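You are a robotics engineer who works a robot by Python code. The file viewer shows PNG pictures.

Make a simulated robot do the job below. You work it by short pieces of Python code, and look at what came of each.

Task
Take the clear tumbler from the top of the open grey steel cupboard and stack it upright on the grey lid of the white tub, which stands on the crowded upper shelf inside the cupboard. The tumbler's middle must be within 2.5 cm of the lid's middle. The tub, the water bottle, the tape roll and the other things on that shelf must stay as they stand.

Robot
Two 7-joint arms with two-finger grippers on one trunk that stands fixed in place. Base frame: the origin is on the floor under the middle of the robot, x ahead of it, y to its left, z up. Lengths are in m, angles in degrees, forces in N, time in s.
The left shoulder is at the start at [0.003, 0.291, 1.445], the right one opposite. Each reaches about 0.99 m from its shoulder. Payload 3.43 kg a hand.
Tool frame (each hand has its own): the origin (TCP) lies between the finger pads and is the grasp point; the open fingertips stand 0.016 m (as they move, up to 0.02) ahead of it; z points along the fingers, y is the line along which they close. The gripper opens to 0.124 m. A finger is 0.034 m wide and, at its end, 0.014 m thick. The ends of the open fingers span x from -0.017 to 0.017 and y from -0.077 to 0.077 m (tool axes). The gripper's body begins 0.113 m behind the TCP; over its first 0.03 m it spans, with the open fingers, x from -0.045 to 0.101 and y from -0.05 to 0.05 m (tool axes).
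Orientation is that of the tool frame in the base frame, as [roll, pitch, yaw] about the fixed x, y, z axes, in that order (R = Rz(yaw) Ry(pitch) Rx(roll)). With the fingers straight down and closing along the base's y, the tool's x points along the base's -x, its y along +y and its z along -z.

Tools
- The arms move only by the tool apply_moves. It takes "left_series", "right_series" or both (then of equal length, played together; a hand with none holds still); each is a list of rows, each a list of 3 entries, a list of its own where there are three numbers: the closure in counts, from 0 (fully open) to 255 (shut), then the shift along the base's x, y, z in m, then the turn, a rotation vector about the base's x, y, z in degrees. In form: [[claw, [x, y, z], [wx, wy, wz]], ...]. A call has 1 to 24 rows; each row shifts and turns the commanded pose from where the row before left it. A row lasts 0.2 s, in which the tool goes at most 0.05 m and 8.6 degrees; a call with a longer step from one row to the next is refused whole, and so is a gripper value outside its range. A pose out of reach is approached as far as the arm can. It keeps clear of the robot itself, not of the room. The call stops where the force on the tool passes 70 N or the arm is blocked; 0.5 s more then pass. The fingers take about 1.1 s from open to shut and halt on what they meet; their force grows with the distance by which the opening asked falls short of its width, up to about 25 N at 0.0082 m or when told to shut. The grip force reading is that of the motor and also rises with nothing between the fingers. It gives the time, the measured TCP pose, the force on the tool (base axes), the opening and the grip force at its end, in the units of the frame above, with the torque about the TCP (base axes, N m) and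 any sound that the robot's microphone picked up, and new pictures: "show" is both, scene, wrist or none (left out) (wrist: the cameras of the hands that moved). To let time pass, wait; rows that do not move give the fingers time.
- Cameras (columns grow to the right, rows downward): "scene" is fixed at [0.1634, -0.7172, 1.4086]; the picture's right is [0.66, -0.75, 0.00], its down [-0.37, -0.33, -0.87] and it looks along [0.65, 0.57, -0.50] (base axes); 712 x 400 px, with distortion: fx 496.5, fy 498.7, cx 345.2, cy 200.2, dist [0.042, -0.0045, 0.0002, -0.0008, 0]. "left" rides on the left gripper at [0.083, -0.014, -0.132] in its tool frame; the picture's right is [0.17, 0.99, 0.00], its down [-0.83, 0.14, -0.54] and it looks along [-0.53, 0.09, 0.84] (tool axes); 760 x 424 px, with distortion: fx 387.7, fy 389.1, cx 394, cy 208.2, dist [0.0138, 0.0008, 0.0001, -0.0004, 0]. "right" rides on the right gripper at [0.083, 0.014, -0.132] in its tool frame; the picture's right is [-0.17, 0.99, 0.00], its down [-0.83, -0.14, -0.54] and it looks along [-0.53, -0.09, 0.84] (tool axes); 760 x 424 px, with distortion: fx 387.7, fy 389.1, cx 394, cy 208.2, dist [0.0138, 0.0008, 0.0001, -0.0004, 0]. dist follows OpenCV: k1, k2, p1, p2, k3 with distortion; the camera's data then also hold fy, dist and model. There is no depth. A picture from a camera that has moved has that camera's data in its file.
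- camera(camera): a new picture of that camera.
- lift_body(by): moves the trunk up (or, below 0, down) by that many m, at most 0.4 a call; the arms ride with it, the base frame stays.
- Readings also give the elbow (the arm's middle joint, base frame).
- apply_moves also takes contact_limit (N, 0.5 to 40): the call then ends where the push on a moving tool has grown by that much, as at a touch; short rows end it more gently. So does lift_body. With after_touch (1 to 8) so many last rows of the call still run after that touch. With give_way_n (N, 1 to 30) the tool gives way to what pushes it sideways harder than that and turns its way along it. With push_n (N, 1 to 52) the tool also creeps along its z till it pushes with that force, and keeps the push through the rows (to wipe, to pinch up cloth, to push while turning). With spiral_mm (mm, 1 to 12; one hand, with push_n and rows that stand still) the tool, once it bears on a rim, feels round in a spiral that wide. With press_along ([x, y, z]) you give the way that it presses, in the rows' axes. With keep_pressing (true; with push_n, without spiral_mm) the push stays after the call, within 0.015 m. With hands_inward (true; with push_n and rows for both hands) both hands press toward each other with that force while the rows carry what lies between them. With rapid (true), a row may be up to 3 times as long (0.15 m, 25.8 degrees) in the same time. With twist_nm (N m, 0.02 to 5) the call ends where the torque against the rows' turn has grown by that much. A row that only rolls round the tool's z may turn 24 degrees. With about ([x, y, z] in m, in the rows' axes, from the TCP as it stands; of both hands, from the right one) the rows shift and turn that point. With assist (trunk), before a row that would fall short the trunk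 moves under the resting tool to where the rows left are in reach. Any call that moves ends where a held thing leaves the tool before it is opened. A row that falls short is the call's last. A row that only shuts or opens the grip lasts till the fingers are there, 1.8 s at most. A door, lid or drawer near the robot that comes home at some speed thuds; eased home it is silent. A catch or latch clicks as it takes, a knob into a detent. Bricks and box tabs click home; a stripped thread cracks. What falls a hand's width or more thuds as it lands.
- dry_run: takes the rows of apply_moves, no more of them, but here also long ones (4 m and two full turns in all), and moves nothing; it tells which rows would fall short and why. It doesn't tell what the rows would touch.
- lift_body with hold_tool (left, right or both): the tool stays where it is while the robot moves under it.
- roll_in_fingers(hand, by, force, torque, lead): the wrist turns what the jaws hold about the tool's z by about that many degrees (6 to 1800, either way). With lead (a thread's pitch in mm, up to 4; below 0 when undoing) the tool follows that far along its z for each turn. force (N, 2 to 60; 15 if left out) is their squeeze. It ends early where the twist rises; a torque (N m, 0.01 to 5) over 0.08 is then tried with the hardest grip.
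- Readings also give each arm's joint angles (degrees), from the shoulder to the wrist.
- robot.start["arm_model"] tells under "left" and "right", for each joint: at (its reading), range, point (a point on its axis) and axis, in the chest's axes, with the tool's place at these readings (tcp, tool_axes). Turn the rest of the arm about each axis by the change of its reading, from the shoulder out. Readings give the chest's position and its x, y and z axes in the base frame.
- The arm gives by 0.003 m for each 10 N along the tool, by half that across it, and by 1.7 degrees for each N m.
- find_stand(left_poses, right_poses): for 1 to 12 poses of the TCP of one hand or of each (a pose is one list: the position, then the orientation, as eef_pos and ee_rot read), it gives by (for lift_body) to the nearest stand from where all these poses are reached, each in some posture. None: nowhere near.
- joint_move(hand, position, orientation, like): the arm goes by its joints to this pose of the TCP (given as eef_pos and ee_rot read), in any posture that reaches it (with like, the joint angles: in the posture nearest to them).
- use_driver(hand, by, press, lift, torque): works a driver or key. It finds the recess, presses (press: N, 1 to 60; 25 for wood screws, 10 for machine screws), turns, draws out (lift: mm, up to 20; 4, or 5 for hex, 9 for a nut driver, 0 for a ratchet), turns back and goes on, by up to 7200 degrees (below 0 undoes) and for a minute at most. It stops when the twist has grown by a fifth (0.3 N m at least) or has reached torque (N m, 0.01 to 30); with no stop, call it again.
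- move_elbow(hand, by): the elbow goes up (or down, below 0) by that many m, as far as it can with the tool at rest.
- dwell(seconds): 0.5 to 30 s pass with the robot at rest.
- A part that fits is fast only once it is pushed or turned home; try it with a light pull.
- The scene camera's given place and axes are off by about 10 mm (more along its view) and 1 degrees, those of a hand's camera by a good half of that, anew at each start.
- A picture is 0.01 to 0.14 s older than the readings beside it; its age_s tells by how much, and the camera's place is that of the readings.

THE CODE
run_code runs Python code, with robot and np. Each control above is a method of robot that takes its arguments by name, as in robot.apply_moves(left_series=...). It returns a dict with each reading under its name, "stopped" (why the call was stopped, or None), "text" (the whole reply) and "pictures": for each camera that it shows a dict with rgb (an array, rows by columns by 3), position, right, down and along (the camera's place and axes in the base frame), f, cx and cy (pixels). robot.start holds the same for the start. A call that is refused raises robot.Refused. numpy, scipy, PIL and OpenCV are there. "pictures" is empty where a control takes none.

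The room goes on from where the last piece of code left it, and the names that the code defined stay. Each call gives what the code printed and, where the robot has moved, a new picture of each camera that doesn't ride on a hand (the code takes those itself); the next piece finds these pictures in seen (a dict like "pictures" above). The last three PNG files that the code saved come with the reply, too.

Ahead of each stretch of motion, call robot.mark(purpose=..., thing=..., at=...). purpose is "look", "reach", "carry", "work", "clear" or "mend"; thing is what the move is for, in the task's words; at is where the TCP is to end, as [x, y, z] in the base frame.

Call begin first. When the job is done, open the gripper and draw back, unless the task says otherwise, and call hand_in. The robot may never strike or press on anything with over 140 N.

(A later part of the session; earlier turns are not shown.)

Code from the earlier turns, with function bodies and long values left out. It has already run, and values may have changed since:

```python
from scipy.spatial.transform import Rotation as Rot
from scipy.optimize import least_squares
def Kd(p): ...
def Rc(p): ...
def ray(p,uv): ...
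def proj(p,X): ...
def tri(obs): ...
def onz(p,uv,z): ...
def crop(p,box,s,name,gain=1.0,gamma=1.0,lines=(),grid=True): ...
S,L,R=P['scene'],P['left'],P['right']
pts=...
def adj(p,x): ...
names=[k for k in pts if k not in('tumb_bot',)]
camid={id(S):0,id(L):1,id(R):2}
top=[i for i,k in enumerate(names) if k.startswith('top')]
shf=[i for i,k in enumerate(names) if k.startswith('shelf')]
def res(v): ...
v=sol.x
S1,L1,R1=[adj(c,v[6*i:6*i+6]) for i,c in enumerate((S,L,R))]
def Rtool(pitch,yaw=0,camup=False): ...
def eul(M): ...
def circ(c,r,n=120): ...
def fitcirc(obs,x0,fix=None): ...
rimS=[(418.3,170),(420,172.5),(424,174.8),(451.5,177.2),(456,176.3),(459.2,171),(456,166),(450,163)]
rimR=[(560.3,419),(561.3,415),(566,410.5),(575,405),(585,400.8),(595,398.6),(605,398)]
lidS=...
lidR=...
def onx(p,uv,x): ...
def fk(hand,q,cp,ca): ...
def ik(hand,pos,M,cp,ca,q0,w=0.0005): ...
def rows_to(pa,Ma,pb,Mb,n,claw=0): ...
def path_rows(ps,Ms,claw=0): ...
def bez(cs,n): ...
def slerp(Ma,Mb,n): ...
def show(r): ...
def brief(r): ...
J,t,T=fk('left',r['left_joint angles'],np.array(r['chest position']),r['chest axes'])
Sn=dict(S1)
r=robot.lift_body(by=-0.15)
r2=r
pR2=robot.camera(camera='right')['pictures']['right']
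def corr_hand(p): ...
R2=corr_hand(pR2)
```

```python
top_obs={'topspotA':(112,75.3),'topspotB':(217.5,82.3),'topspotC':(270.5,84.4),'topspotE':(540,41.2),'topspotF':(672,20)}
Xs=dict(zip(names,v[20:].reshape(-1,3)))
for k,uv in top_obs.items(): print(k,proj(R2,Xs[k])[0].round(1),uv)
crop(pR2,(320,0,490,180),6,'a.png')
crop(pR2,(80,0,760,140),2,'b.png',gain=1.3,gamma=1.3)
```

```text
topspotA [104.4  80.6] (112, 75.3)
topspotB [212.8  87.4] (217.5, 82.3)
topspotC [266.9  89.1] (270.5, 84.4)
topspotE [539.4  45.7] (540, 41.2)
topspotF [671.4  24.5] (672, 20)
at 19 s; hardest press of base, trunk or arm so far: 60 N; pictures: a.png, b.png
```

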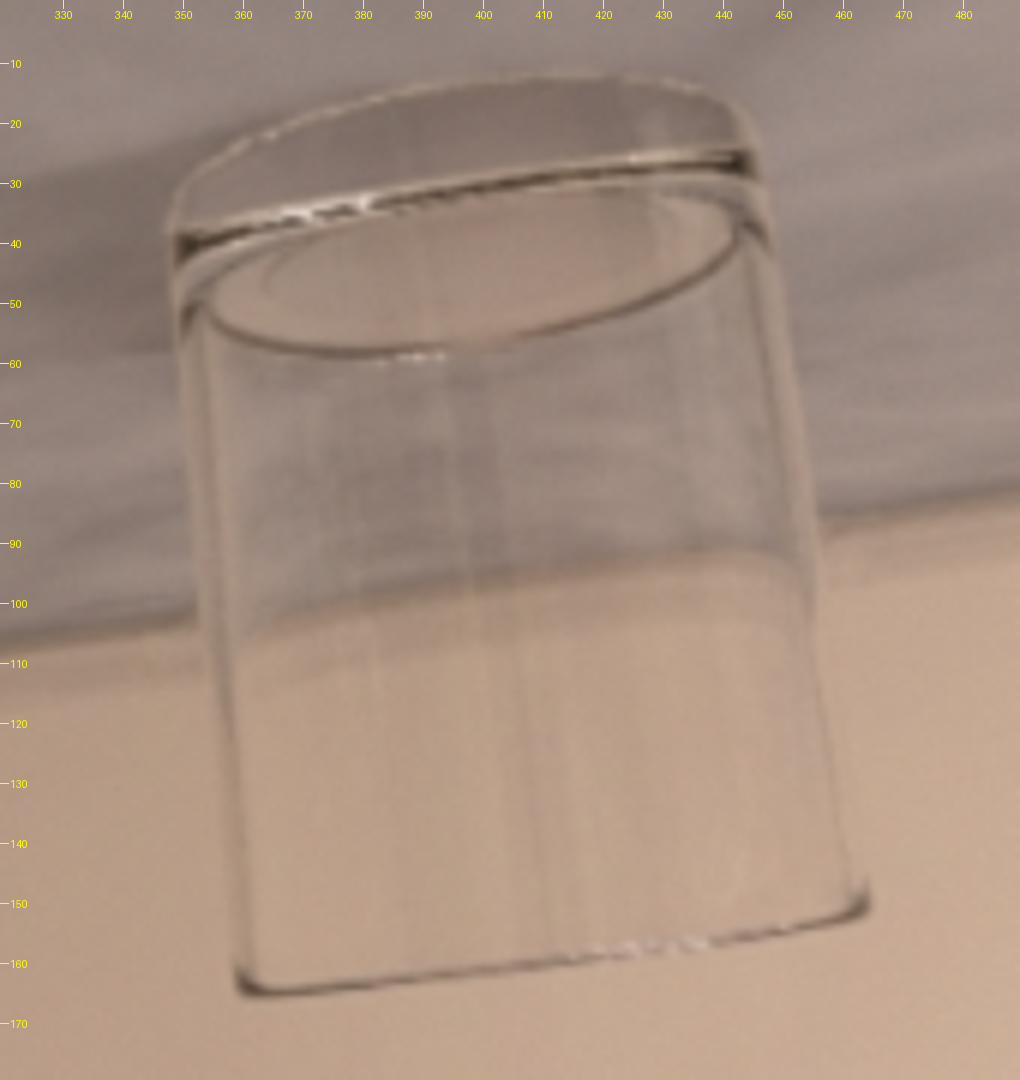

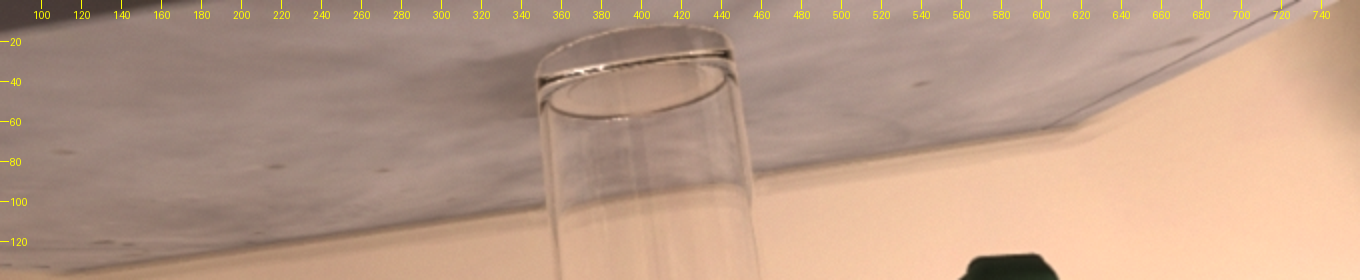

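```python
def hand_adj(p,x):
    G=Rc(p).T@Rc(R); return adj(p,np.r_[G@x[:3],G@x[3:6]])
def curve_res(p,C,uvs):
    q=proj(p,C); a=q[:-1]; b=q[1:]; out=[]
    for uv in uvs:
        uv=np.array(uv); t=np.clip(((uv-a)*(b-a)).sum(1)/(((b-a)**2).sum(1)+1e-12),0,1)
        out.append(np.linalg.norm(a+(b-a)*t[:,None]-uv,axis=1).min())
    return np.array(out)
def side_res(p,c,z0,r0,z1,r1,uvs):
    out=[]
    for uv in uvs:
        o,d=ray(p,uv); t=((c-o[:2])@d[:2])/(d[:2]@d[:2]); X=o+d*t
        out.append((np.linalg.norm(X[:2]-c)-(r0+(r1-r0)*(X[2]-z0)/(z1-z0)))/t*p['f'])
    return np.array(out)
rimS2=rimS+[(423,163),(435,160.5),(440,177.8),(446,177.9)]
rimR2=[(358.7,164),(375,164.6),(400,161.6),(430,157.3),(455,153.4),(464.7,151)]
botR2=[(353,27.5),(365,21.7),(385,15.3),(410,12),(430,13.5),(441,17.5)]
sideR2=[(347.8,45),(352.3,100),(358.3,158),(447.5,32),(456.3,90),(464.3,146)]
sideS=[(417.4,180),(417.4,205),(458.3,182),(453.7,208)]
nX=len(names)*3
def res2(w):
    cams=[adj(c,w[6*i:6*i+6]) for i,c in enumerate((S,L,R))]
    c2=adj(hand_adj(pR2,w[12:18]),w[-6:])
    X=w[20:20+nX].reshape(-1,3); tb=w[20+nX:25+nX]; ld=w[25+nX:29+nX]; r=[]
    for i,k in enumerate(names):
        for p,uv in pts[k]: r+=list((proj(cams[camid[id(p)]],X[i])[0]-uv)/0.6)
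        if k in top_obs: r+=list((proj(c2,X[i])[0]-top_obs[k])/0.6)
    for i,(sp,sr) in enumerate(((.007,.6),(.0035,.35),(.0035,.35))):
        r+=list(w[6*i:6*i+3]/sp)+list(w[6*i+3:6*i+6]/sr)
    r+=list(w[-6:-3]/.001)+list(w[-3:]/.2)
    r+=list((X[top,2]-w[18])/.0005)+list((X[shf,2]-w[19])/.0005)
    rim=circ([tb[0],tb[1],tb[2]],tb[3]-.0007); bot=circ([tb[0],tb[1],w[18]],tb[4]-.001)
    r+=list(curve_res(cams[0],rim,rimS2))+list(curve_res(cams[2],rim,rimR))+list(curve_res(c2,rim,rimR2))+list(curve_res(c2,bot,botR2)/1.5)
    r+=list(side_res(c2,tb[:2],w[18],tb[4],tb[2],tb[3],sideR2))+list(side_res(cams[0],tb[:2],w[18],tb[4],tb[2],tb[3],sideS))
    lc=circ(ld[:3],ld[3]); r+=list(curve_res(cams[0],lc,lidS))+list(curve_res(cams[2],lc,lidR))
    return np.array(r)
w0=np.r_[v,[.926,-.288,.99,.038,.034],[.994,-.404,.587,.059],np.zeros(6)]
s2=least_squares(res2,w0,loss='soft_l1',x_scale='jac',max_nfev=60); w=s2.x
print(s2.cost,w[:18].reshape(3,6).round(4),w[18:20].round(4),'tumb',w[20+nX:25+nX].round(4),'lid',w[25+nX:29+nX].round(4),w[-6:].round(4))
S2=adj(S,w[:6])
tb=w[20+nX:25+nX]; ld=w[25+nX:29+nX]; ztop=w[18]
def cur(r): return np.array(r['right_eef_pos']),Rot.from_euler('xyz',r['right_ee_rot'],degrees=True)
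pa,Ma=cur(r2)
G=np.array([tb[0],tb[1],ztop+.05])
rows=path_rows(bez([pa,[.85,tb[1],.975],[.9,tb[1],.955],G],6),slerp(Ma,Rtool(25),6))
print(robot.dry_run(right_series=rows)['text'])
```

```text
11.38906195522572 [[ 0.000e+00 -2.500e-03  3.900e-03  5.168e-01 -2.871e-01 -6.984e-01]
 [ 3.500e-03  1.000e-03  4.800e-03  6.600e-03 -1.082e-01  4.021e-01]
 [-8.000e-04 -4.000e-04 -2.300e-03  1.271e-01 -2.149e-01  1.588e-01]] [0.9004 0.4837] tumb [ 0.9357 -0.2885  0.9914  0.0402  0.0352] lid [ 1.003  -0.4053  0.584   0.0596] [-2.000e-04 -2.000e-04  0.000e+00 -1.640e-02 -2.695e-01 -4.420e-02]
every row is in reach
at 19 s; hardest press of base, trunk or arm so far: 60 N; pictures: scene
```

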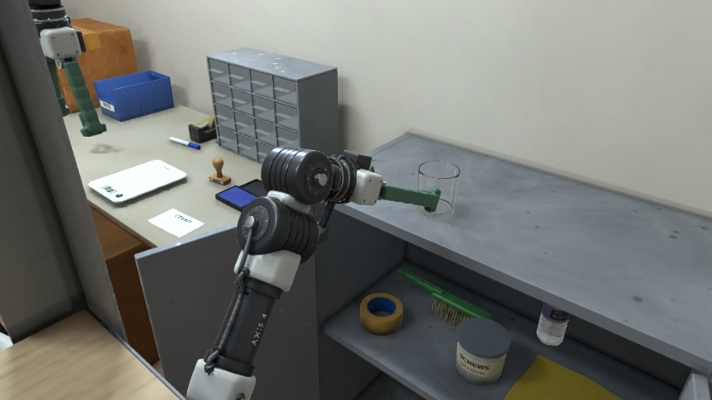

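```python
robot.mark(purpose='reach',thing='clear tumbler',at=G.round(4).tolist())
pre=np.array([.905,tb[1],.955])
rows=path_rows(bez([pa,[.84,tb[1],.98],[.88,tb[1],.96],pre],5),slerp(Ma,Rtool(25),5))
r=robot.apply_moves(right_series=rows); brief(r); r3=r
pR3=robot.camera(camera='right')['pictures']['right']
R3=hand_adj(pR3,w[12:18])
crop(R3,(0,0,760,424),2,'a.png',lines=[circ(tb[:3],tb[3]),circ([tb[0],tb[1],ztop],tb[4])])
```

```text
stopped None
time_s 20.0
right_eef_pos [0.9052, -0.2879, 0.9536]
right_ee_rot [179.9, 64.7, 179.9]
right_contact_force [0.7, -0.2, 0.2]
right_torque [-0.02, 0.0, -0.01]
right_grip_width 0.124
right_finger_force 0.0
right_joint angles [74.3, 3.9, -4.5, 83.2, -3.1, -57.9, 8.4]
right_elbow [0.3678, -0.3138, 0.8931]
left_eef_pos [0.4978, 0.2229, 1.0919]
left_ee_rot [-179.9, -0.1, -179.9]
left_elbow [0.3471, 0.4701, 1.4037]
trunk travel left (down, up) [-0.321, 0.27]
chest position [0.082, 0.0001, 1.1817]
chest pitch 34.7
>> hardest press of base, trunk or arm so far: 60 N
>> stops so far: 1
shoulder [ 0.098 -0.291  1.17 ] j5 [ 0.617 -0.298  1.016]
at 20 s; hardest press of base, trunk or arm so far: 60 N; pictures: scene, a.png
```

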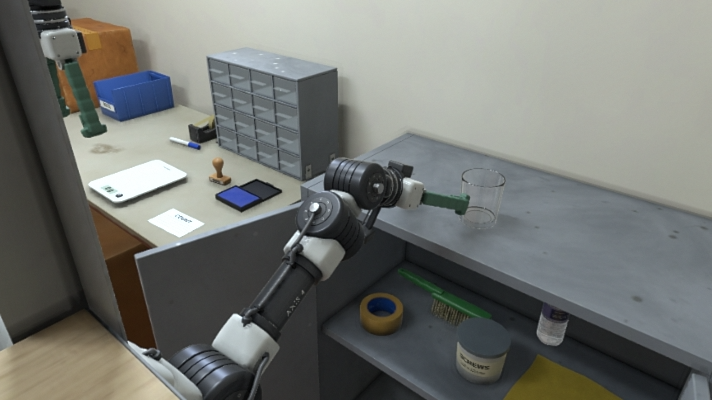

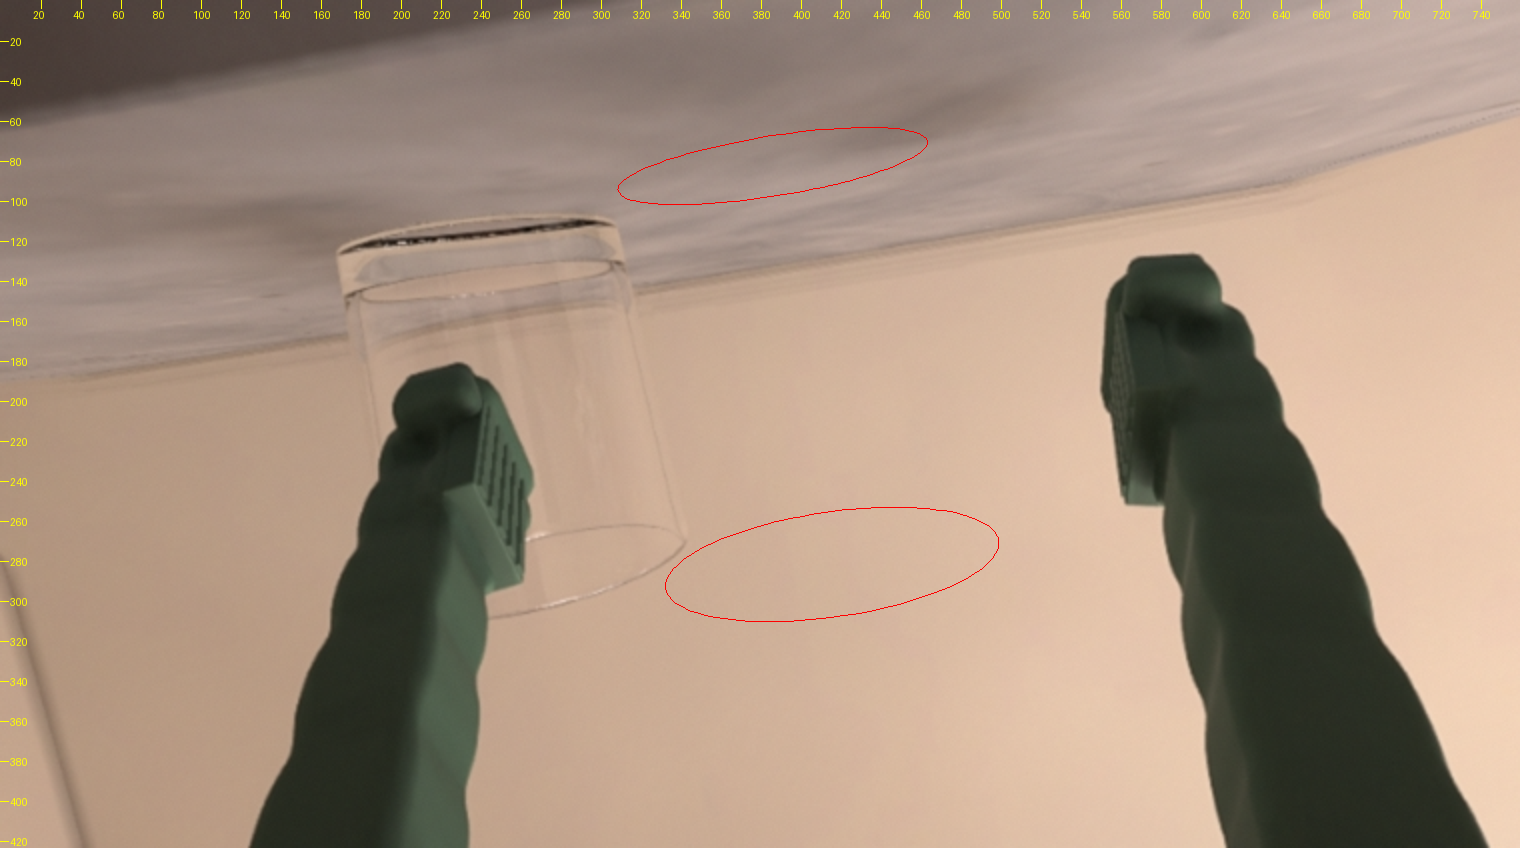

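```python
pS3=robot.camera(camera='scene')['pictures']['scene']; pR3b=robot.camera(camera='right')['pictures']['right']
S3=adj(pS3,w[:6]); R3=hand_adj(pR3b,w[12:18])
print(np.abs(pR3b['rgb'].astype(int)-pR3['rgb']).mean())
crop(S3,(440,155,530,245),10,'a.png')
crop(R3,(150,90,360,330),4,'b.png',gain=1.4,gamma=1.8)
crop(S3,(340,260,600,400),4,'c.png',gamma=.7,lines=[circ(ld[:3],ld[3])])
```

```text
2.0425604104601125
at 20 s; hardest press of base, trunk or arm so far: 60 N; pictures: a.png, b.png, c.png
```

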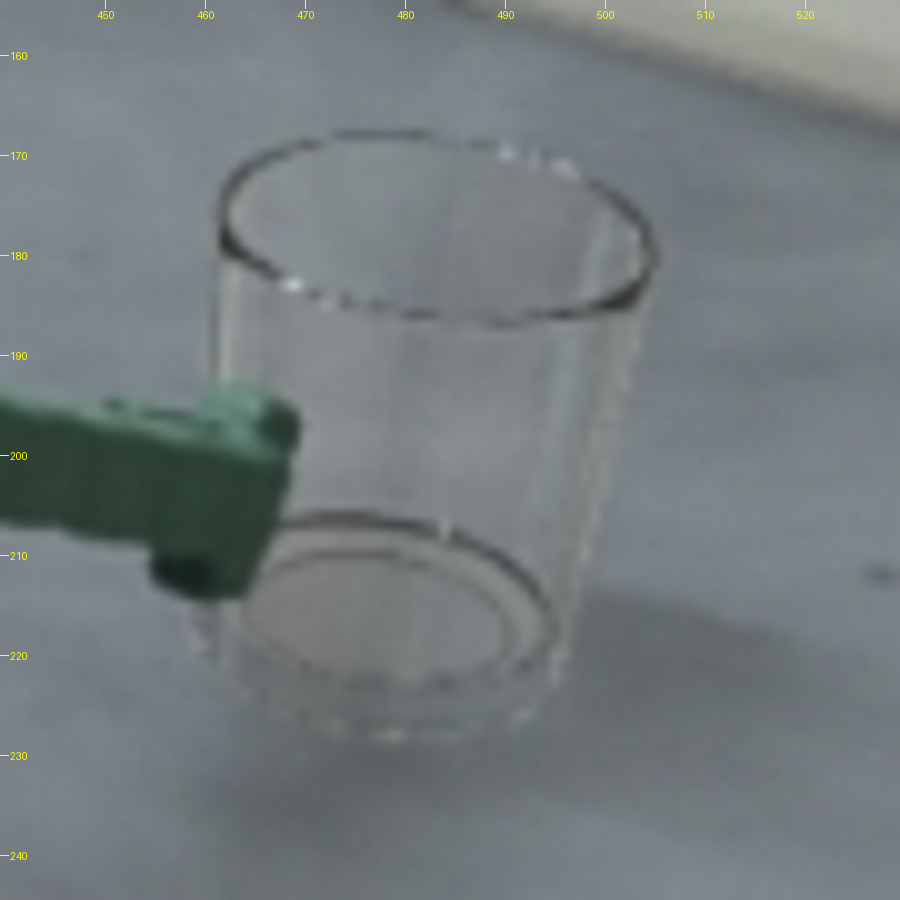

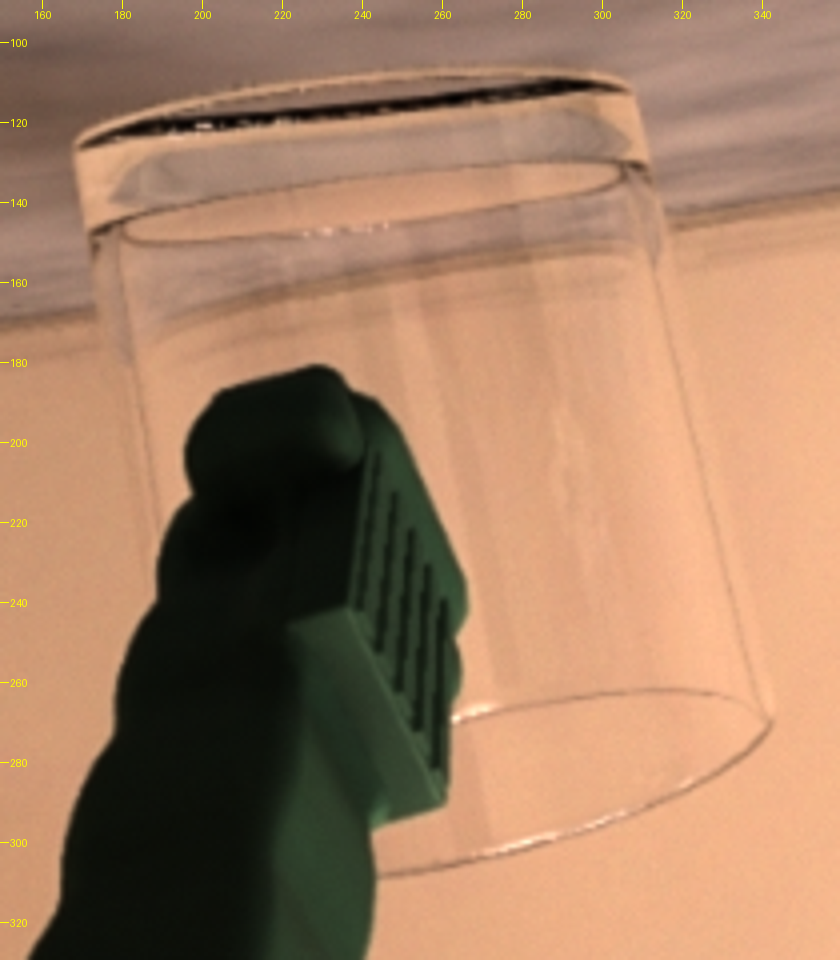

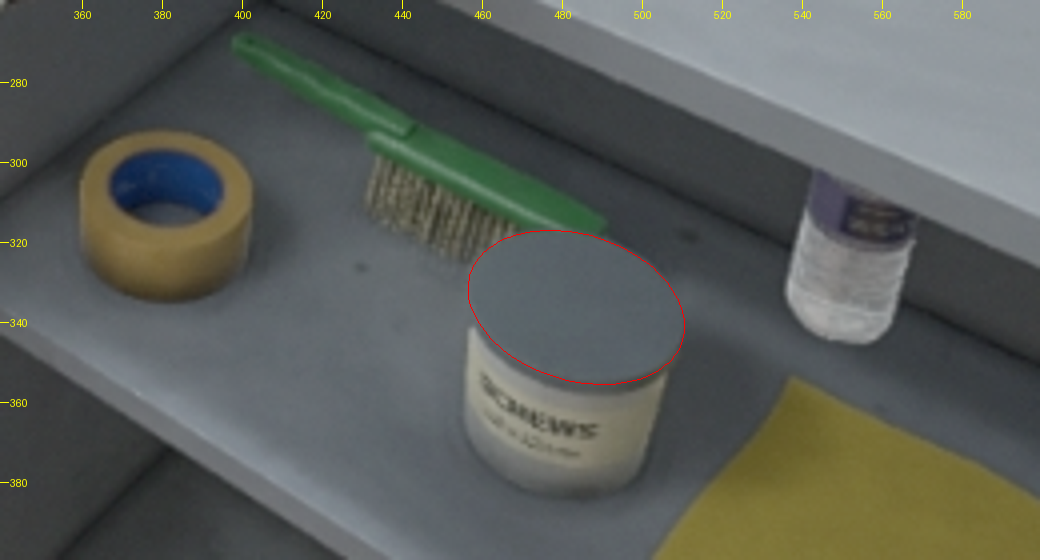

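```python
rimS3=[(461.8,177),(463,172.5),(468,169.3),(478,167.7),(490,169.6),(500,174),(504.8,180),(502,184.3),(495,186.2),(488,186.5),(476,185.2),(466,181.5)]
rimR3=[(342.3,270),(335,277.5),(320,287),(300,294.7),(280,300.3),(260,305.3),(245,308),(265,268.5),(290,263.2),(315,261.5),(335,264.7)]
botR3=[(172,122.5),(190,116.7),(220,110.2),(250,106.7),(280,106.3),(300,107.8)]
sideR3=[(168.3,130),(174,163),(185.5,230),(309,114),(317,152),(343,266)]
sideS3=[(460.7,188),(502.8,190),(498,210)]
def f3(x):
    c=x[:2]; cam=adj(R3,np.r_[0,0,x[5],0,x[6],0])
    rim=circ([c[0],c[1],x[2]],x[3]-.0007); bot=circ([c[0],c[1],ztop],x[4]-.001)
    return np.r_[curve_res(S3,rim,rimS3),curve_res(cam,rim,rimR3),curve_res(cam,bot,botR3)/1.5,side_res(cam,c,ztop,x[4],x[2],x[3],sideR3),side_res(S3,c,ztop,x[4],x[2],x[3],sideS3),x[5]/.002,x[6]/.3]
s3=least_squares(f3,[.96,-.365,.991,.04,.035,0,0],loss='soft_l1',x_scale=[.01]*6+[1]); print(s3.x.round(4),s3.cost,s3.fun.round(1))
tb3=s3.x
# where the scene camera shows the right fingertip against where the readings put it
pa,Ma=cur(r3)
tipc=[pa+Ma.apply([sx*.017,y,.016]) for sx,y in((-1,-.077),(1,-.077),(1,-.062),(-1,-.062),(-1,-.077))]
print(np.round(tipc,3))
crop(S3,(400,155,530,245),8,'a.png',lines=[circ(tb3[:3],tb3[3]),circ([tb3[0],tb3[1],ztop],tb3[4]),tipc])
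```

```text
[ 9.596e-01 -3.691e-01  9.911e-01  3.930e-02  3.500e-02 -2.000e-04
  7.290e-02] 2.675586604938902 [ 0.4  0.1  0.3  0.5  0.1  0.4  0.1  0.4  0.1  0.4  0.2  0.2  0.4  0.6
  0.1  0.1  0.5  0.1  0.2  0.2  0.4  0.4  1.8  0.3  0.6  0.1  0.4  0.
  0.1  0.2  0.1 -0.1  0.1 -0.3  0.3 -0.1  0.  -0.1 -0.1  0.2]
[[ 0.927 -0.365  0.962]
 [ 0.912 -0.365  0.931]
 [ 0.912 -0.35   0.931]
 [ 0.927 -0.35   0.962]
 [ 0.927 -0.365  0.962]]
at 20 s; hardest press of base, trunk or arm so far: 60 N; pictures: a.png
```

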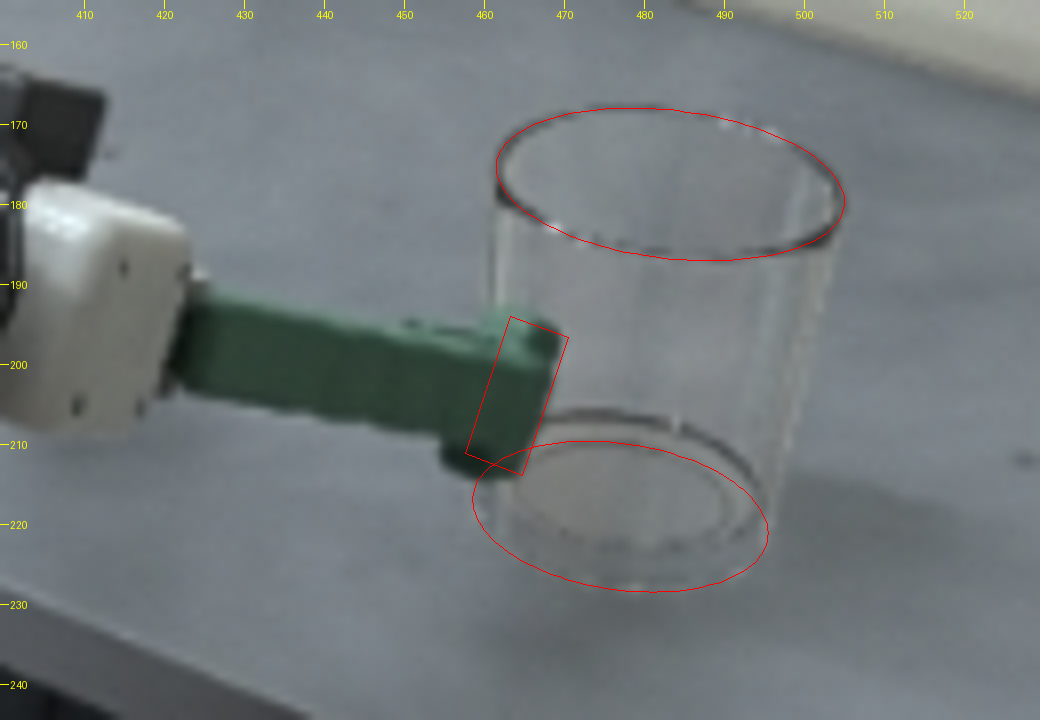

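```python
cmd=pre.copy()
G=np.array([tb3[0],tb3[1],.955])
wp=[cmd,[.890,-.289,.956],[.880,-.300,.958],[.878,-.325,.959],[.882,-.350,.959],[.895,-.365,.958],[.917,G[1],.957],[.942,G[1],.956],G]
wp=[np.array(x,float) for x in wp]
rows=path_rows(wp,[Rtool(25)]*len(wp))
d=robot.dry_run(right_series=rows); print(d['text'])
if 'every row' in d['text']:
    robot.mark(purpose='reach',thing='clear tumbler',at=G.round(4).tolist())
    r=robot.apply_moves(right_series=rows); brief(r); r4=r
    pR4=robot.camera(camera='right')['pictures']['right']; R4=hand_adj(pR4,w[12:18])
    crop(R4,(0,0,760,424),2,'a.png',lines=[circ(tb3[:3],tb3[3]),circ([tb3[0],tb3[1],ztop],tb3[4])])
```

```text
every row is in reach
stopped None
time_s 22.1
right_eef_pos [0.9622, -0.3699, 0.9535]
right_ee_rot [179.6, 64.7, 179.8]
right_contact_force [-0.4, -0.4, -0.7]
right_torque [-0.01, -0.02, 0.01]
right_grip_width 0.124
right_finger_force 0.0
right_joint angles [83.2, 6.1, 6.0, 65.7, -11.8, -49.5, 5.0]
right_elbow [0.4055, -0.3364, 0.9406]
left_eef_pos [0.4978, 0.2228, 1.0919]
left_ee_rot [-179.9, -0.1, -179.9]
left_elbow [0.3471, 0.4701, 1.4037]
trunk travel left (down, up) [-0.321, 0.27]
chest position [0.0816, -0.0007, 1.1793]
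chest pitch 34.7
>> hardest press of base, trunk or arm so far: 60 N
>> stops so far: 1
shoulder [ 0.098 -0.292  1.168] j5 [ 0.666 -0.376  1.023]
at 22 s; hardest press of base, trunk or arm so far: 60 N; pictures: scene, a.png
```

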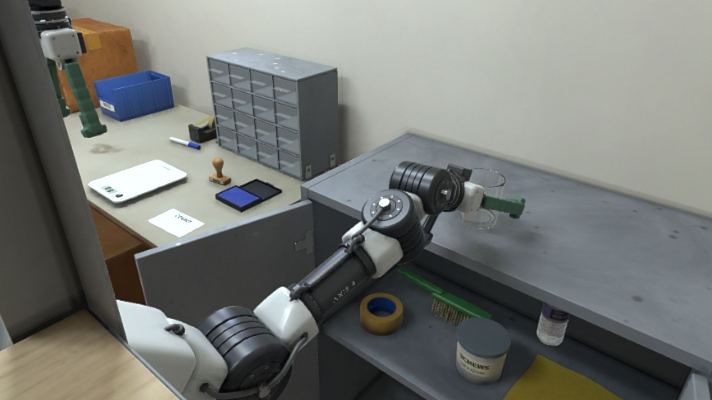

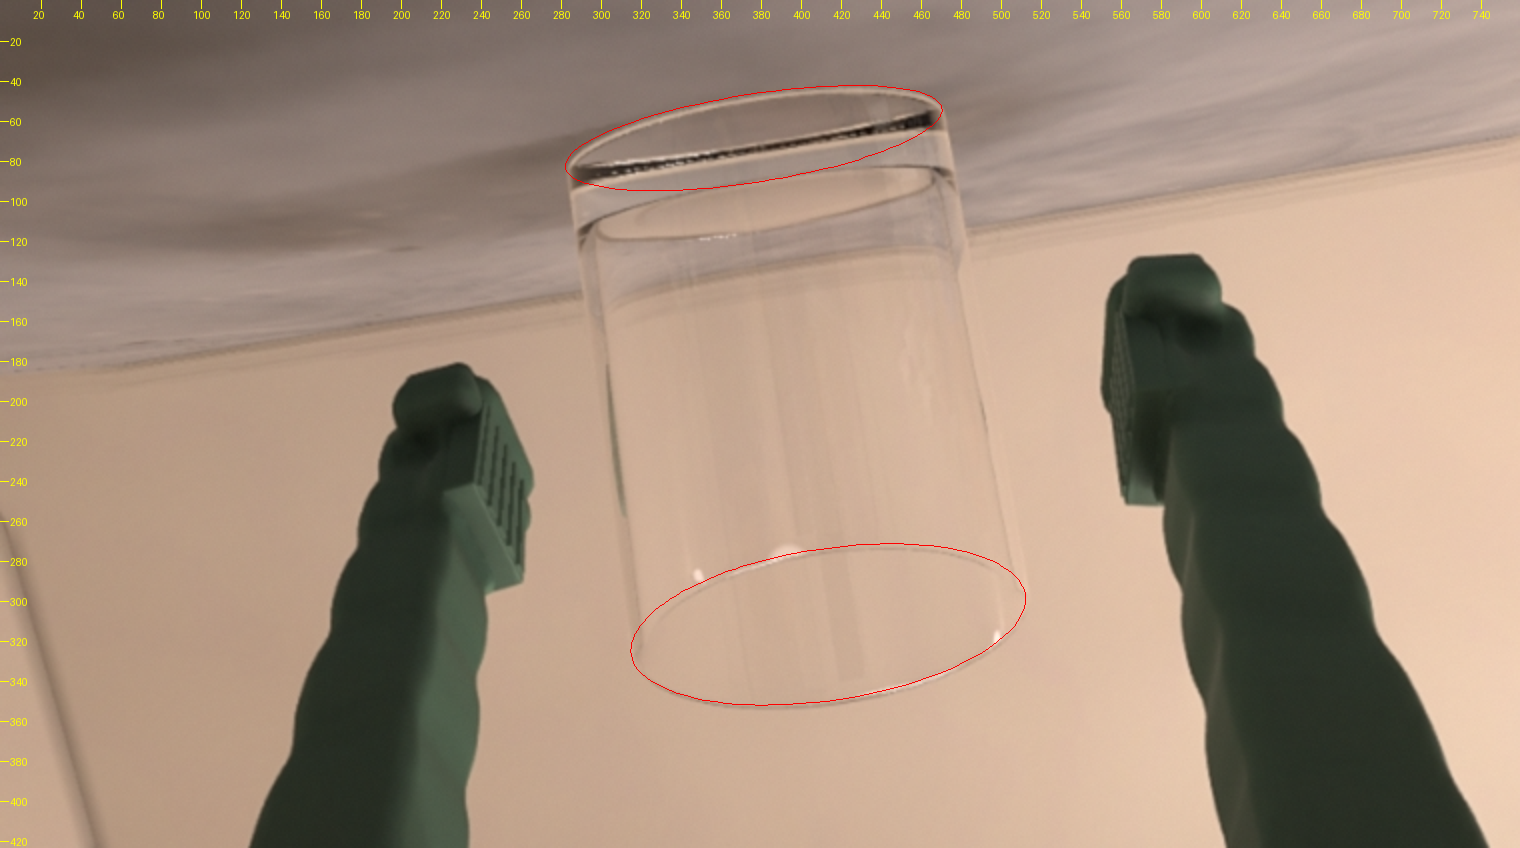

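```python
CL=150
r=robot.apply_moves(right_series=[[CL,[0,0,0],[0,0,0]]]); brief(r); r5=r
pR5=robot.camera(camera='right')['pictures']['right']; R5=hand_adj(pR5,w[12:18])
crop(R5,(0,0,760,424),2,'a.png',lines=[circ(tb3[:3],tb3[3]),circ([tb3[0],tb3[1],ztop],tb3[4])])
R1b=adj(R,w[12:18]); L1b=adj(L,w[6:12])
print('front edge',[onz(R1b,uv,ztop).round(3) for uv in((270,332.5),(590,294.5))],[onz(L1b,uv,ztop).round(3) for uv in((0,224),(366.5,271.8))])
print('door tip',w[20:20+nX].reshape(-1,3)[names.index('door_tip')])
```

```text
stopped None
time_s 23.2
right_eef_pos [0.9621, -0.3699, 0.9532]
right_ee_rot [179.6, 64.8, 179.8]
right_contact_force [0.1, 0.9, 0.3]
right_torque [0.0, -0.02, -0.02]
right_grip_width 0.0761
right_finger_force 25.3
right_joint angles [83.2, 6.1, 6.0, 65.8, -11.8, -49.4, 5.0]
right_elbow [0.4055, -0.3364, 0.9406]
left_eef_pos [0.4978, 0.2228, 1.0918]
left_ee_rot [-179.9, -0.1, -179.9]
left_elbow [0.3472, 0.4683, 1.404]
trunk travel left (down, up) [-0.321, 0.27]
chest position [0.0817, -0.0007, 1.1793]
chest pitch 34.7
>> hardest press of base, trunk or arm so far: 60 N
>> stops so far: 1
shoulder [ 0.098 -0.292  1.168] j5 [ 0.666 -0.376  1.024]
front edge [array([ 0.836, -0.669,  0.9  ]), array([ 0.835, -0.266,  0.9  ])] [array([ 0.834, -0.512,  0.9  ]), array([ 0.834, -0.002,  0.9  ])]
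door tip [0.47898165 0.06748447 0.87037744]
at 23 s; hardest press of base, trunk or arm so far: 60 N; pictures: scene, a.png
```

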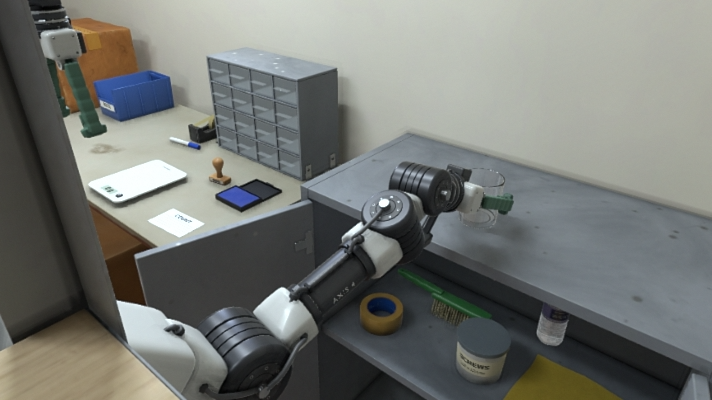

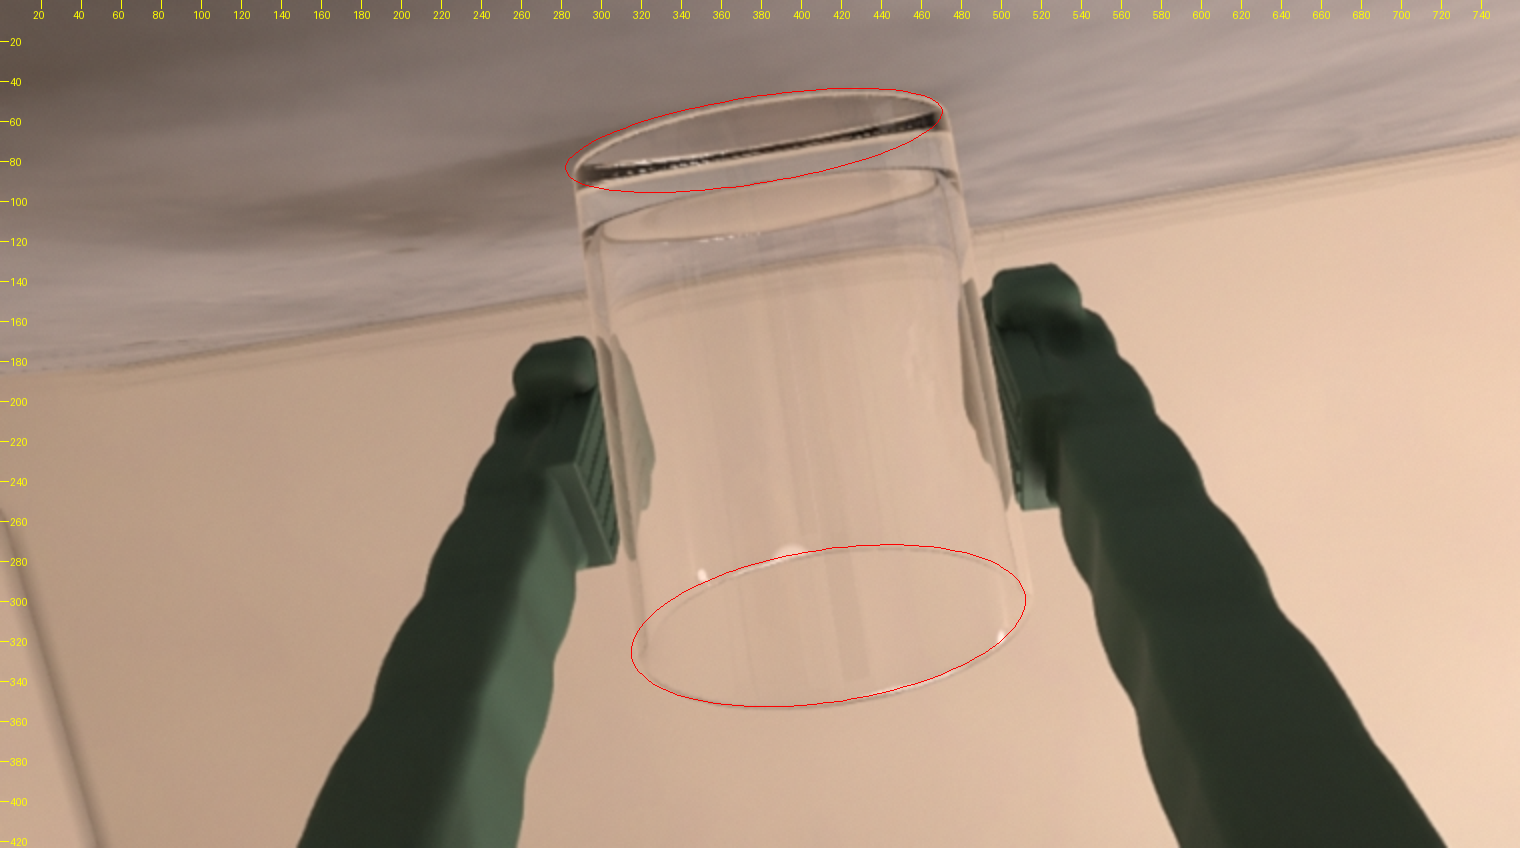

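```python
pg,Mg=cur(r5)
off=np.array([tb3[0],tb3[1]+.0008,ztop])-pg   # tumbler's bottom centre from the TCP
print(off)
wp=[G,G+[-.002,0,.010],G+[-.012,0,.024],[.920,-.364,.985],[.880,-.355,.987],[.840,-.345,.986],[.803,-.337,.982],[.778,-.332,.975],[.768,-.33,.968]]
wp=[np.array(x,float) for x in wp]
rows=path_rows(wp,[Rtool(25)]*len(wp),CL)
d=robot.dry_run(right_series=rows); print(d['text'])
if 'every row' in d['text']:
    robot.mark(purpose='carry',thing='clear tumbler',at=(ld[:3]-off).round(4).tolist())
    r=robot.apply_moves(right_series=rows); brief(r); r6=r
    pR6=robot.camera(camera='right')['pictures']['right']; R6=hand_adj(pR6,w[12:18])
    def held(r):
        p,M=cur(r); D=M*Mg.inv(); b=np.array([tb3[0],tb3[1]+.0008,0])
        return [D.apply(circ(b+[0,0,z],rad)-pg)+p for z,rad in((tb3[2],tb3[3]),(ztop,tb3[4]))]
    crop(R6,(0,0,760,424),2,'a.png',lines=held(r6))
```

```text
[-0.00247552  0.0016087  -0.0528429 ]
every row is in reach
stopped None
time_s 25.3
right_eef_pos [0.769, -0.3307, 0.965]
right_ee_rot [179.7, 64.8, 179.8]
right_contact_force [0.5, 0.0, -2.1]
right_torque [0.02, 0.0, 0.04]
right_grip_width 0.0761
right_finger_force 24.6
right_joint angles [59.8, -2.1, 12.6, 112.9, -21.8, -72.5, 9.9]
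right_elbow [0.2872, -0.2858, 0.8329]
left_eef_pos [0.498, 0.2227, 1.0917]
left_ee_rot [-179.9, -0.1, -179.9]
left_elbow [0.3472, 0.4683, 1.404]
trunk travel left (down, up) [-0.321, 0.27]
chest position [0.0819, -0.0008, 1.1793]
chest pitch 34.7
>> hardest press of base, trunk or arm so far: 60 N
>> stops so far: 1
shoulder [ 0.098 -0.292  1.168] j5 [ 0.493 -0.345  1.011]
at 25 s; hardest press of base, trunk or arm so far: 60 N; pictures: scene, a.png
```

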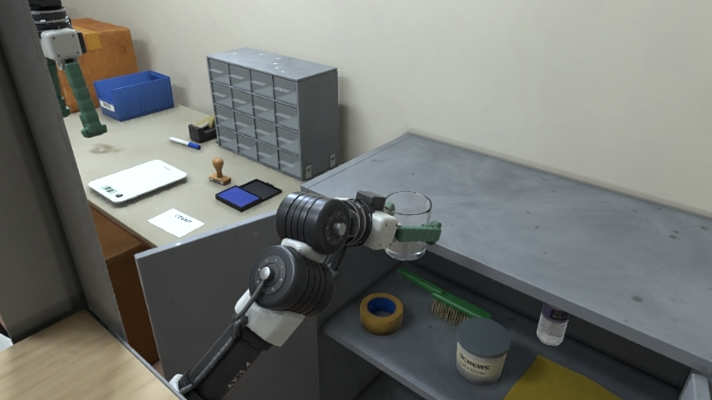

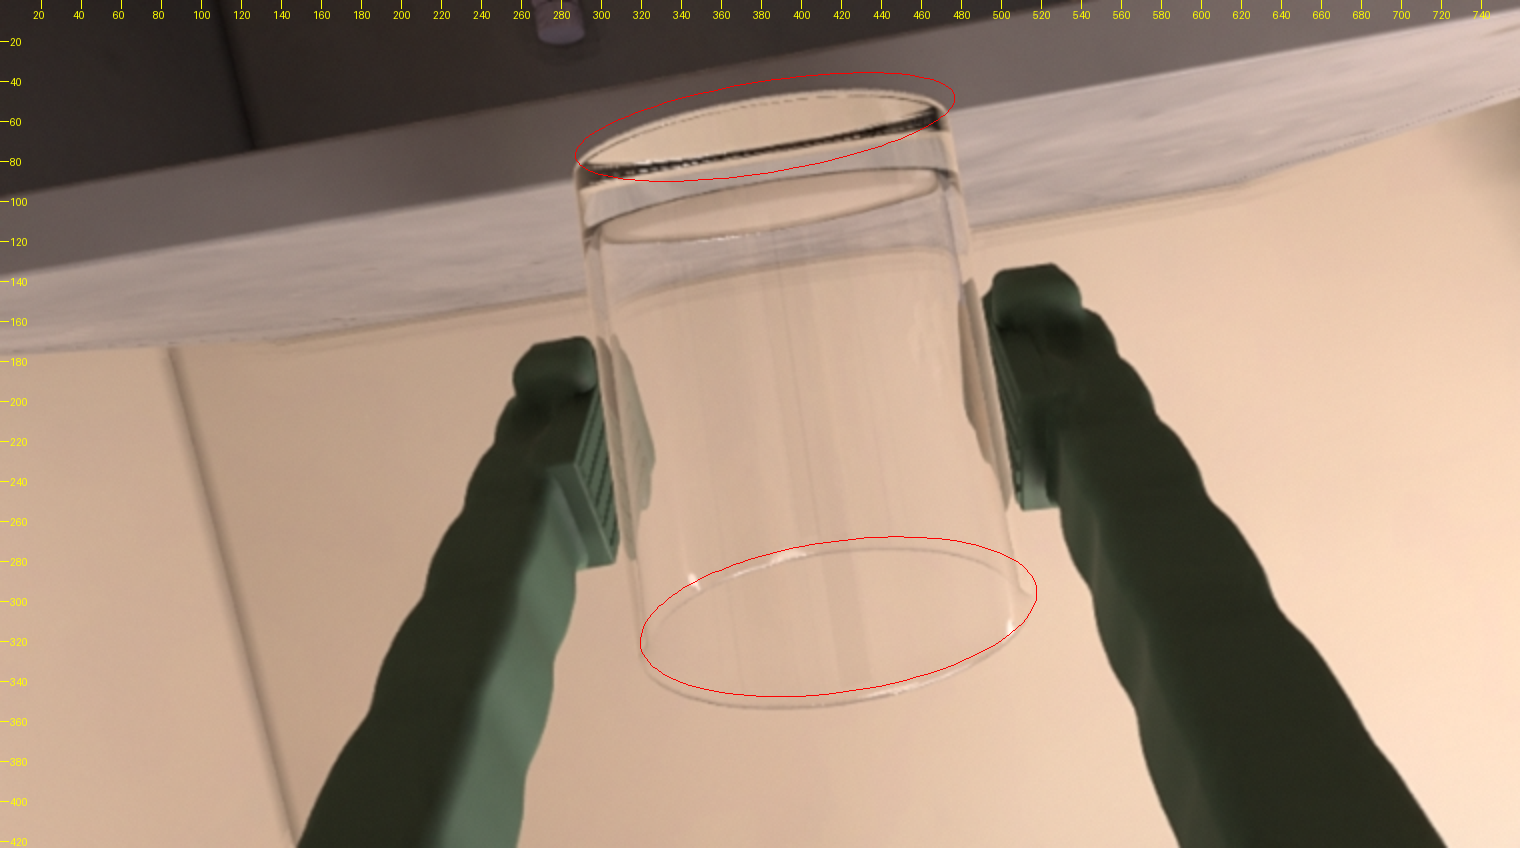

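```python
place=ld[:3]-off
fs=robot.find_stand(right_poses=[[float(x) for x in place]+eul(Rtool(25)),[.77,-.33,.715]+eul(Rtool(25))]); print(place,fs['text'])
r=robot.lift_body(by=-0.26); brief(r); r7=r
print(r['left_joint angles'])
pR7=robot.camera(camera='right')['pictures']['right']; R7=hand_adj(pR7,w[12:18])
crop(R7,(0,0,760,424),2,'a.png',lines=held(r7)+[circ(ld[:3],ld[3])])
```

```text
[ 1.00545081 -0.40686177  0.63686843] by: -0.3
stopped None
time_s 27.5
right_eef_pos [0.7688, -0.3294, 0.8327]
right_ee_rot [179.6, 64.6, 179.6]
right_contact_force [0.9, -0.9, -2.5]
right_torque [0.0, -0.03, 0.01]
right_grip_width 0.0761
right_finger_force 24.5
right_joint angles [64.6, -7.5, 17.8, 118.9, -27.3, -76.1, 8.4]
right_elbow [0.3102, -0.2519, 0.6918]
left_eef_pos [0.518, 0.2211, 0.9112]
left_ee_rot [-179.6, -5.9, -180.0]
left_elbow [0.405, 0.4706, 1.2337]
trunk travel left (down, up) [-0.185, 0.405]
chest position [0.1159, -0.0003, 1.046]
chest pitch 41.2
>> right hand out of reach, approached as far as the arm can: row 1 (row 1: the arm would meet the robot's body; short by 0.125 m and 0.0 degrees)
>> hardest press of base, trunk or arm so far: 60 N
>> stops so far: 1
shoulder [ 0.131 -0.291  1.033] j5 [ 0.498 -0.342  0.876]
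[169.5, 32.6, -105.9, 113.5, -83.5, 37.4, 168.0]
at 27 s; hardest press of base, trunk or arm so far: 60 N; pictures: scene, a.png
```

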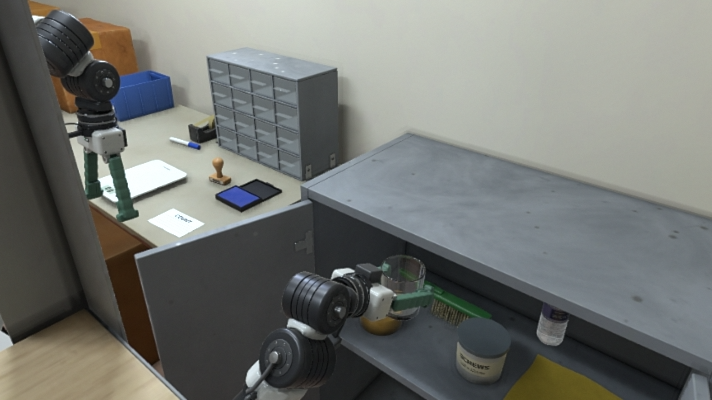

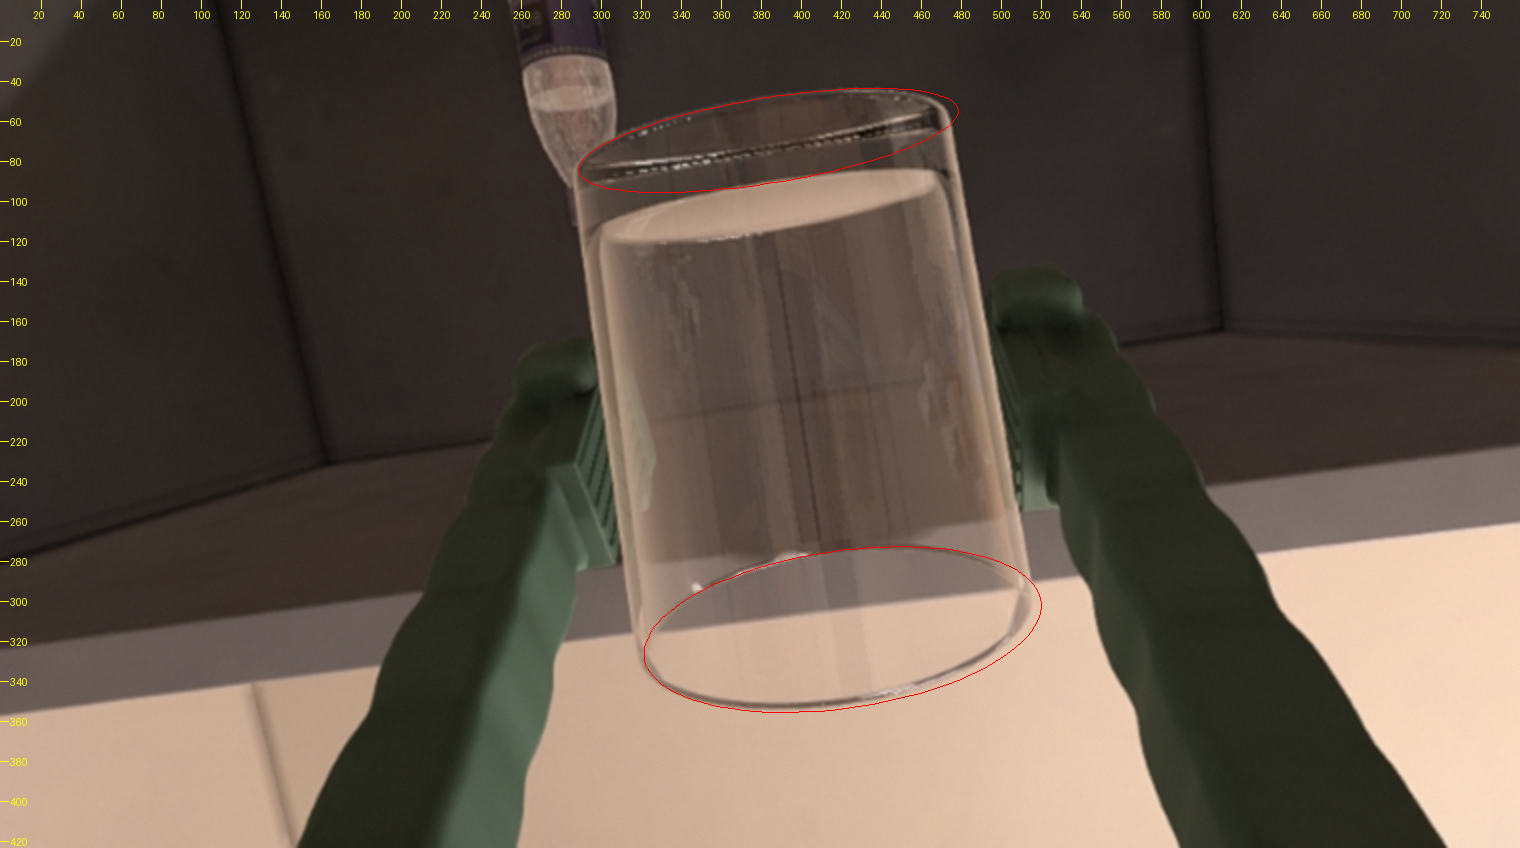

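```python
pa,Ma=cur(r7)
hover=place+[0,0,.02]
pth=bez([pa,[.765,-.39,.72],[.86,-.407,.675],hover],10)+[place-[0,0,.005]]
print(robot.dry_run(right_series=path_rows(pth,[Rtool(25)]*len(pth),CL))['text'])
for e in([.80,-.405,.76],[.82,-.405,.78],[.85,-.405,.76]):
    pth=bez([pa,[.77,-.37,.79],e],4)
    print(e,robot.dry_run(right_series=path_rows(pth,[Rtool(25)]*len(pth),CL))['text'])
print(robot.find_stand(right_poses=[[float(x) for x in place]+eul(Rtool(25))])['text'])
cp=np.array(r7['chest position']); ca=r7['chest axes']
q,e=ik('right',place,Rtool(25),cp,ca,np.array([75,5,5,40,-5,-30,5.]),.005); print(q.round(),e,fk('right',q,cp,ca)[0].round(3))
```

```text
every row is in reach
[0.8, -0.405, 0.76] every row is in reach
[0.82, -0.405, 0.78] every row is in reach
[0.85, -0.405, 0.76] every row is in reach
by: -0.1
[ 90.   9.   5.  35. -11. -19.   2.] 0.0035484346322384457 [[ 0.131 -0.216  1.033]
 [ 0.131 -0.291  1.033]
 [ 0.217 -0.31   0.958]
 [ 0.438 -0.357  0.808]
 [ 0.704 -0.408  0.749]
 [ 0.783 -0.407  0.74 ]
 [ 0.833 -0.407  0.717]]
at 27 s; hardest press of base, trunk or arm so far: 60 N; pictures: scene
```

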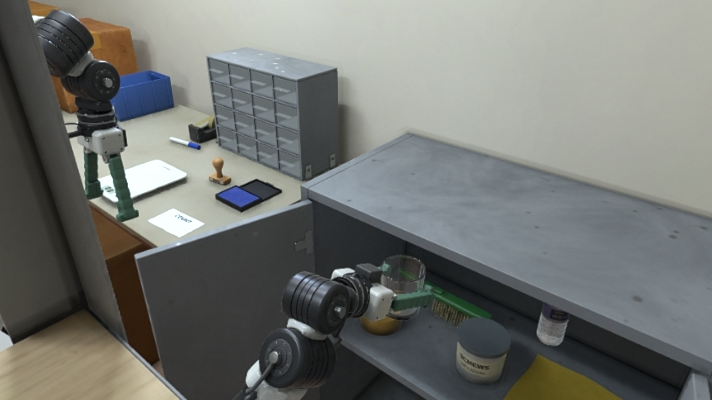

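```python
hover=place+[0,0,.022]
c=np.array(bez([pa,[.765,-.385,.715],[.86,-.407,.685],hover],200))
sl=np.r_[0,np.cumsum(np.linalg.norm(np.diff(c,axis=0),axis=1))]
u=np.r_[0,np.cumsum([.5,.8,1,1,1,1,1,1,1,.8,.55,.3])]; u=u/u[-1]*sl[-1]
pth=[np.array([np.interp(x,sl,c[:,k]) for k in range(3)]) for x in u]
print(np.round(pth,3))
rows=path_rows(pth,[Rtool(25)]*len(pth),CL)
d=robot.dry_run(right_series=rows); print(d['text'])
if 'every row' in d['text']:
    robot.mark(purpose='carry',thing='clear tumbler',at=place.round(4).tolist())
    r=robot.apply_moves(right_series=rows); brief(r); r8=r
    pR8=robot.camera(camera='right')['pictures']['right']; R8=hand_adj(pR8,w[12:18])
    crop(R8,(0,0,760,424),2,'a.png',gamma=.7,lines=held(r8)+[circ(ld[:3],ld[3])])
    S8=adj(robot.camera(camera='scene')['pictures']['scene'],w[:6])
    crop(S8,(400,260,580,400),7,'b.png',gamma=.7,lines=held(r8)+[circ(ld[:3],ld[3])])
```

```text
[[ 0.769 -0.329  0.833]
 [ 0.769 -0.337  0.817]
 [ 0.772 -0.349  0.793]
 [ 0.782 -0.363  0.763]
 [ 0.799 -0.376  0.737]
 [ 0.824 -0.387  0.716]
 [ 0.853 -0.395  0.7  ]
 [ 0.884 -0.4    0.687]
 [ 0.917 -0.404  0.678]
 [ 0.95  -0.406  0.67 ]
 [ 0.977 -0.407  0.664]
 [ 0.995 -0.407  0.661]
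 [ 1.005 -0.407  0.659]]
every row is in reach
stopped None
time_s 30.3
right_eef_pos [1.006, -0.4084, 0.6579]
right_ee_rot [179.6, 64.5, 179.6]
right_contact_force [0.4, 0.1, -2.9]
right_torque [0.01, 0.03, -0.03]
right_grip_width 0.0761
right_finger_force 24.9
right_joint angles [90.0, 6.4, 14.2, 39.6, -11.1, -25.3, -7.2]
right_elbow [0.437, -0.3424, 0.8056]
left_eef_pos [0.5194, 0.222, 0.9089]
left_ee_rot [-179.6, -6.0, -180.0]
left_elbow [0.4034, 0.4748, 1.2366]
trunk travel left (down, up) [-0.185, 0.405]
chest position [0.1159, -0.001, 1.0459]
chest pitch 41.3
>> hardest press of base, trunk or arm so far: 60 N
>> stops so far: 1
shoulder [ 0.131 -0.292  1.033] j5 [ 0.705 -0.405  0.765]
at 30 s; hardest press of base, trunk or arm so far: 60 N; pictures: scene, a.png, b.png
```

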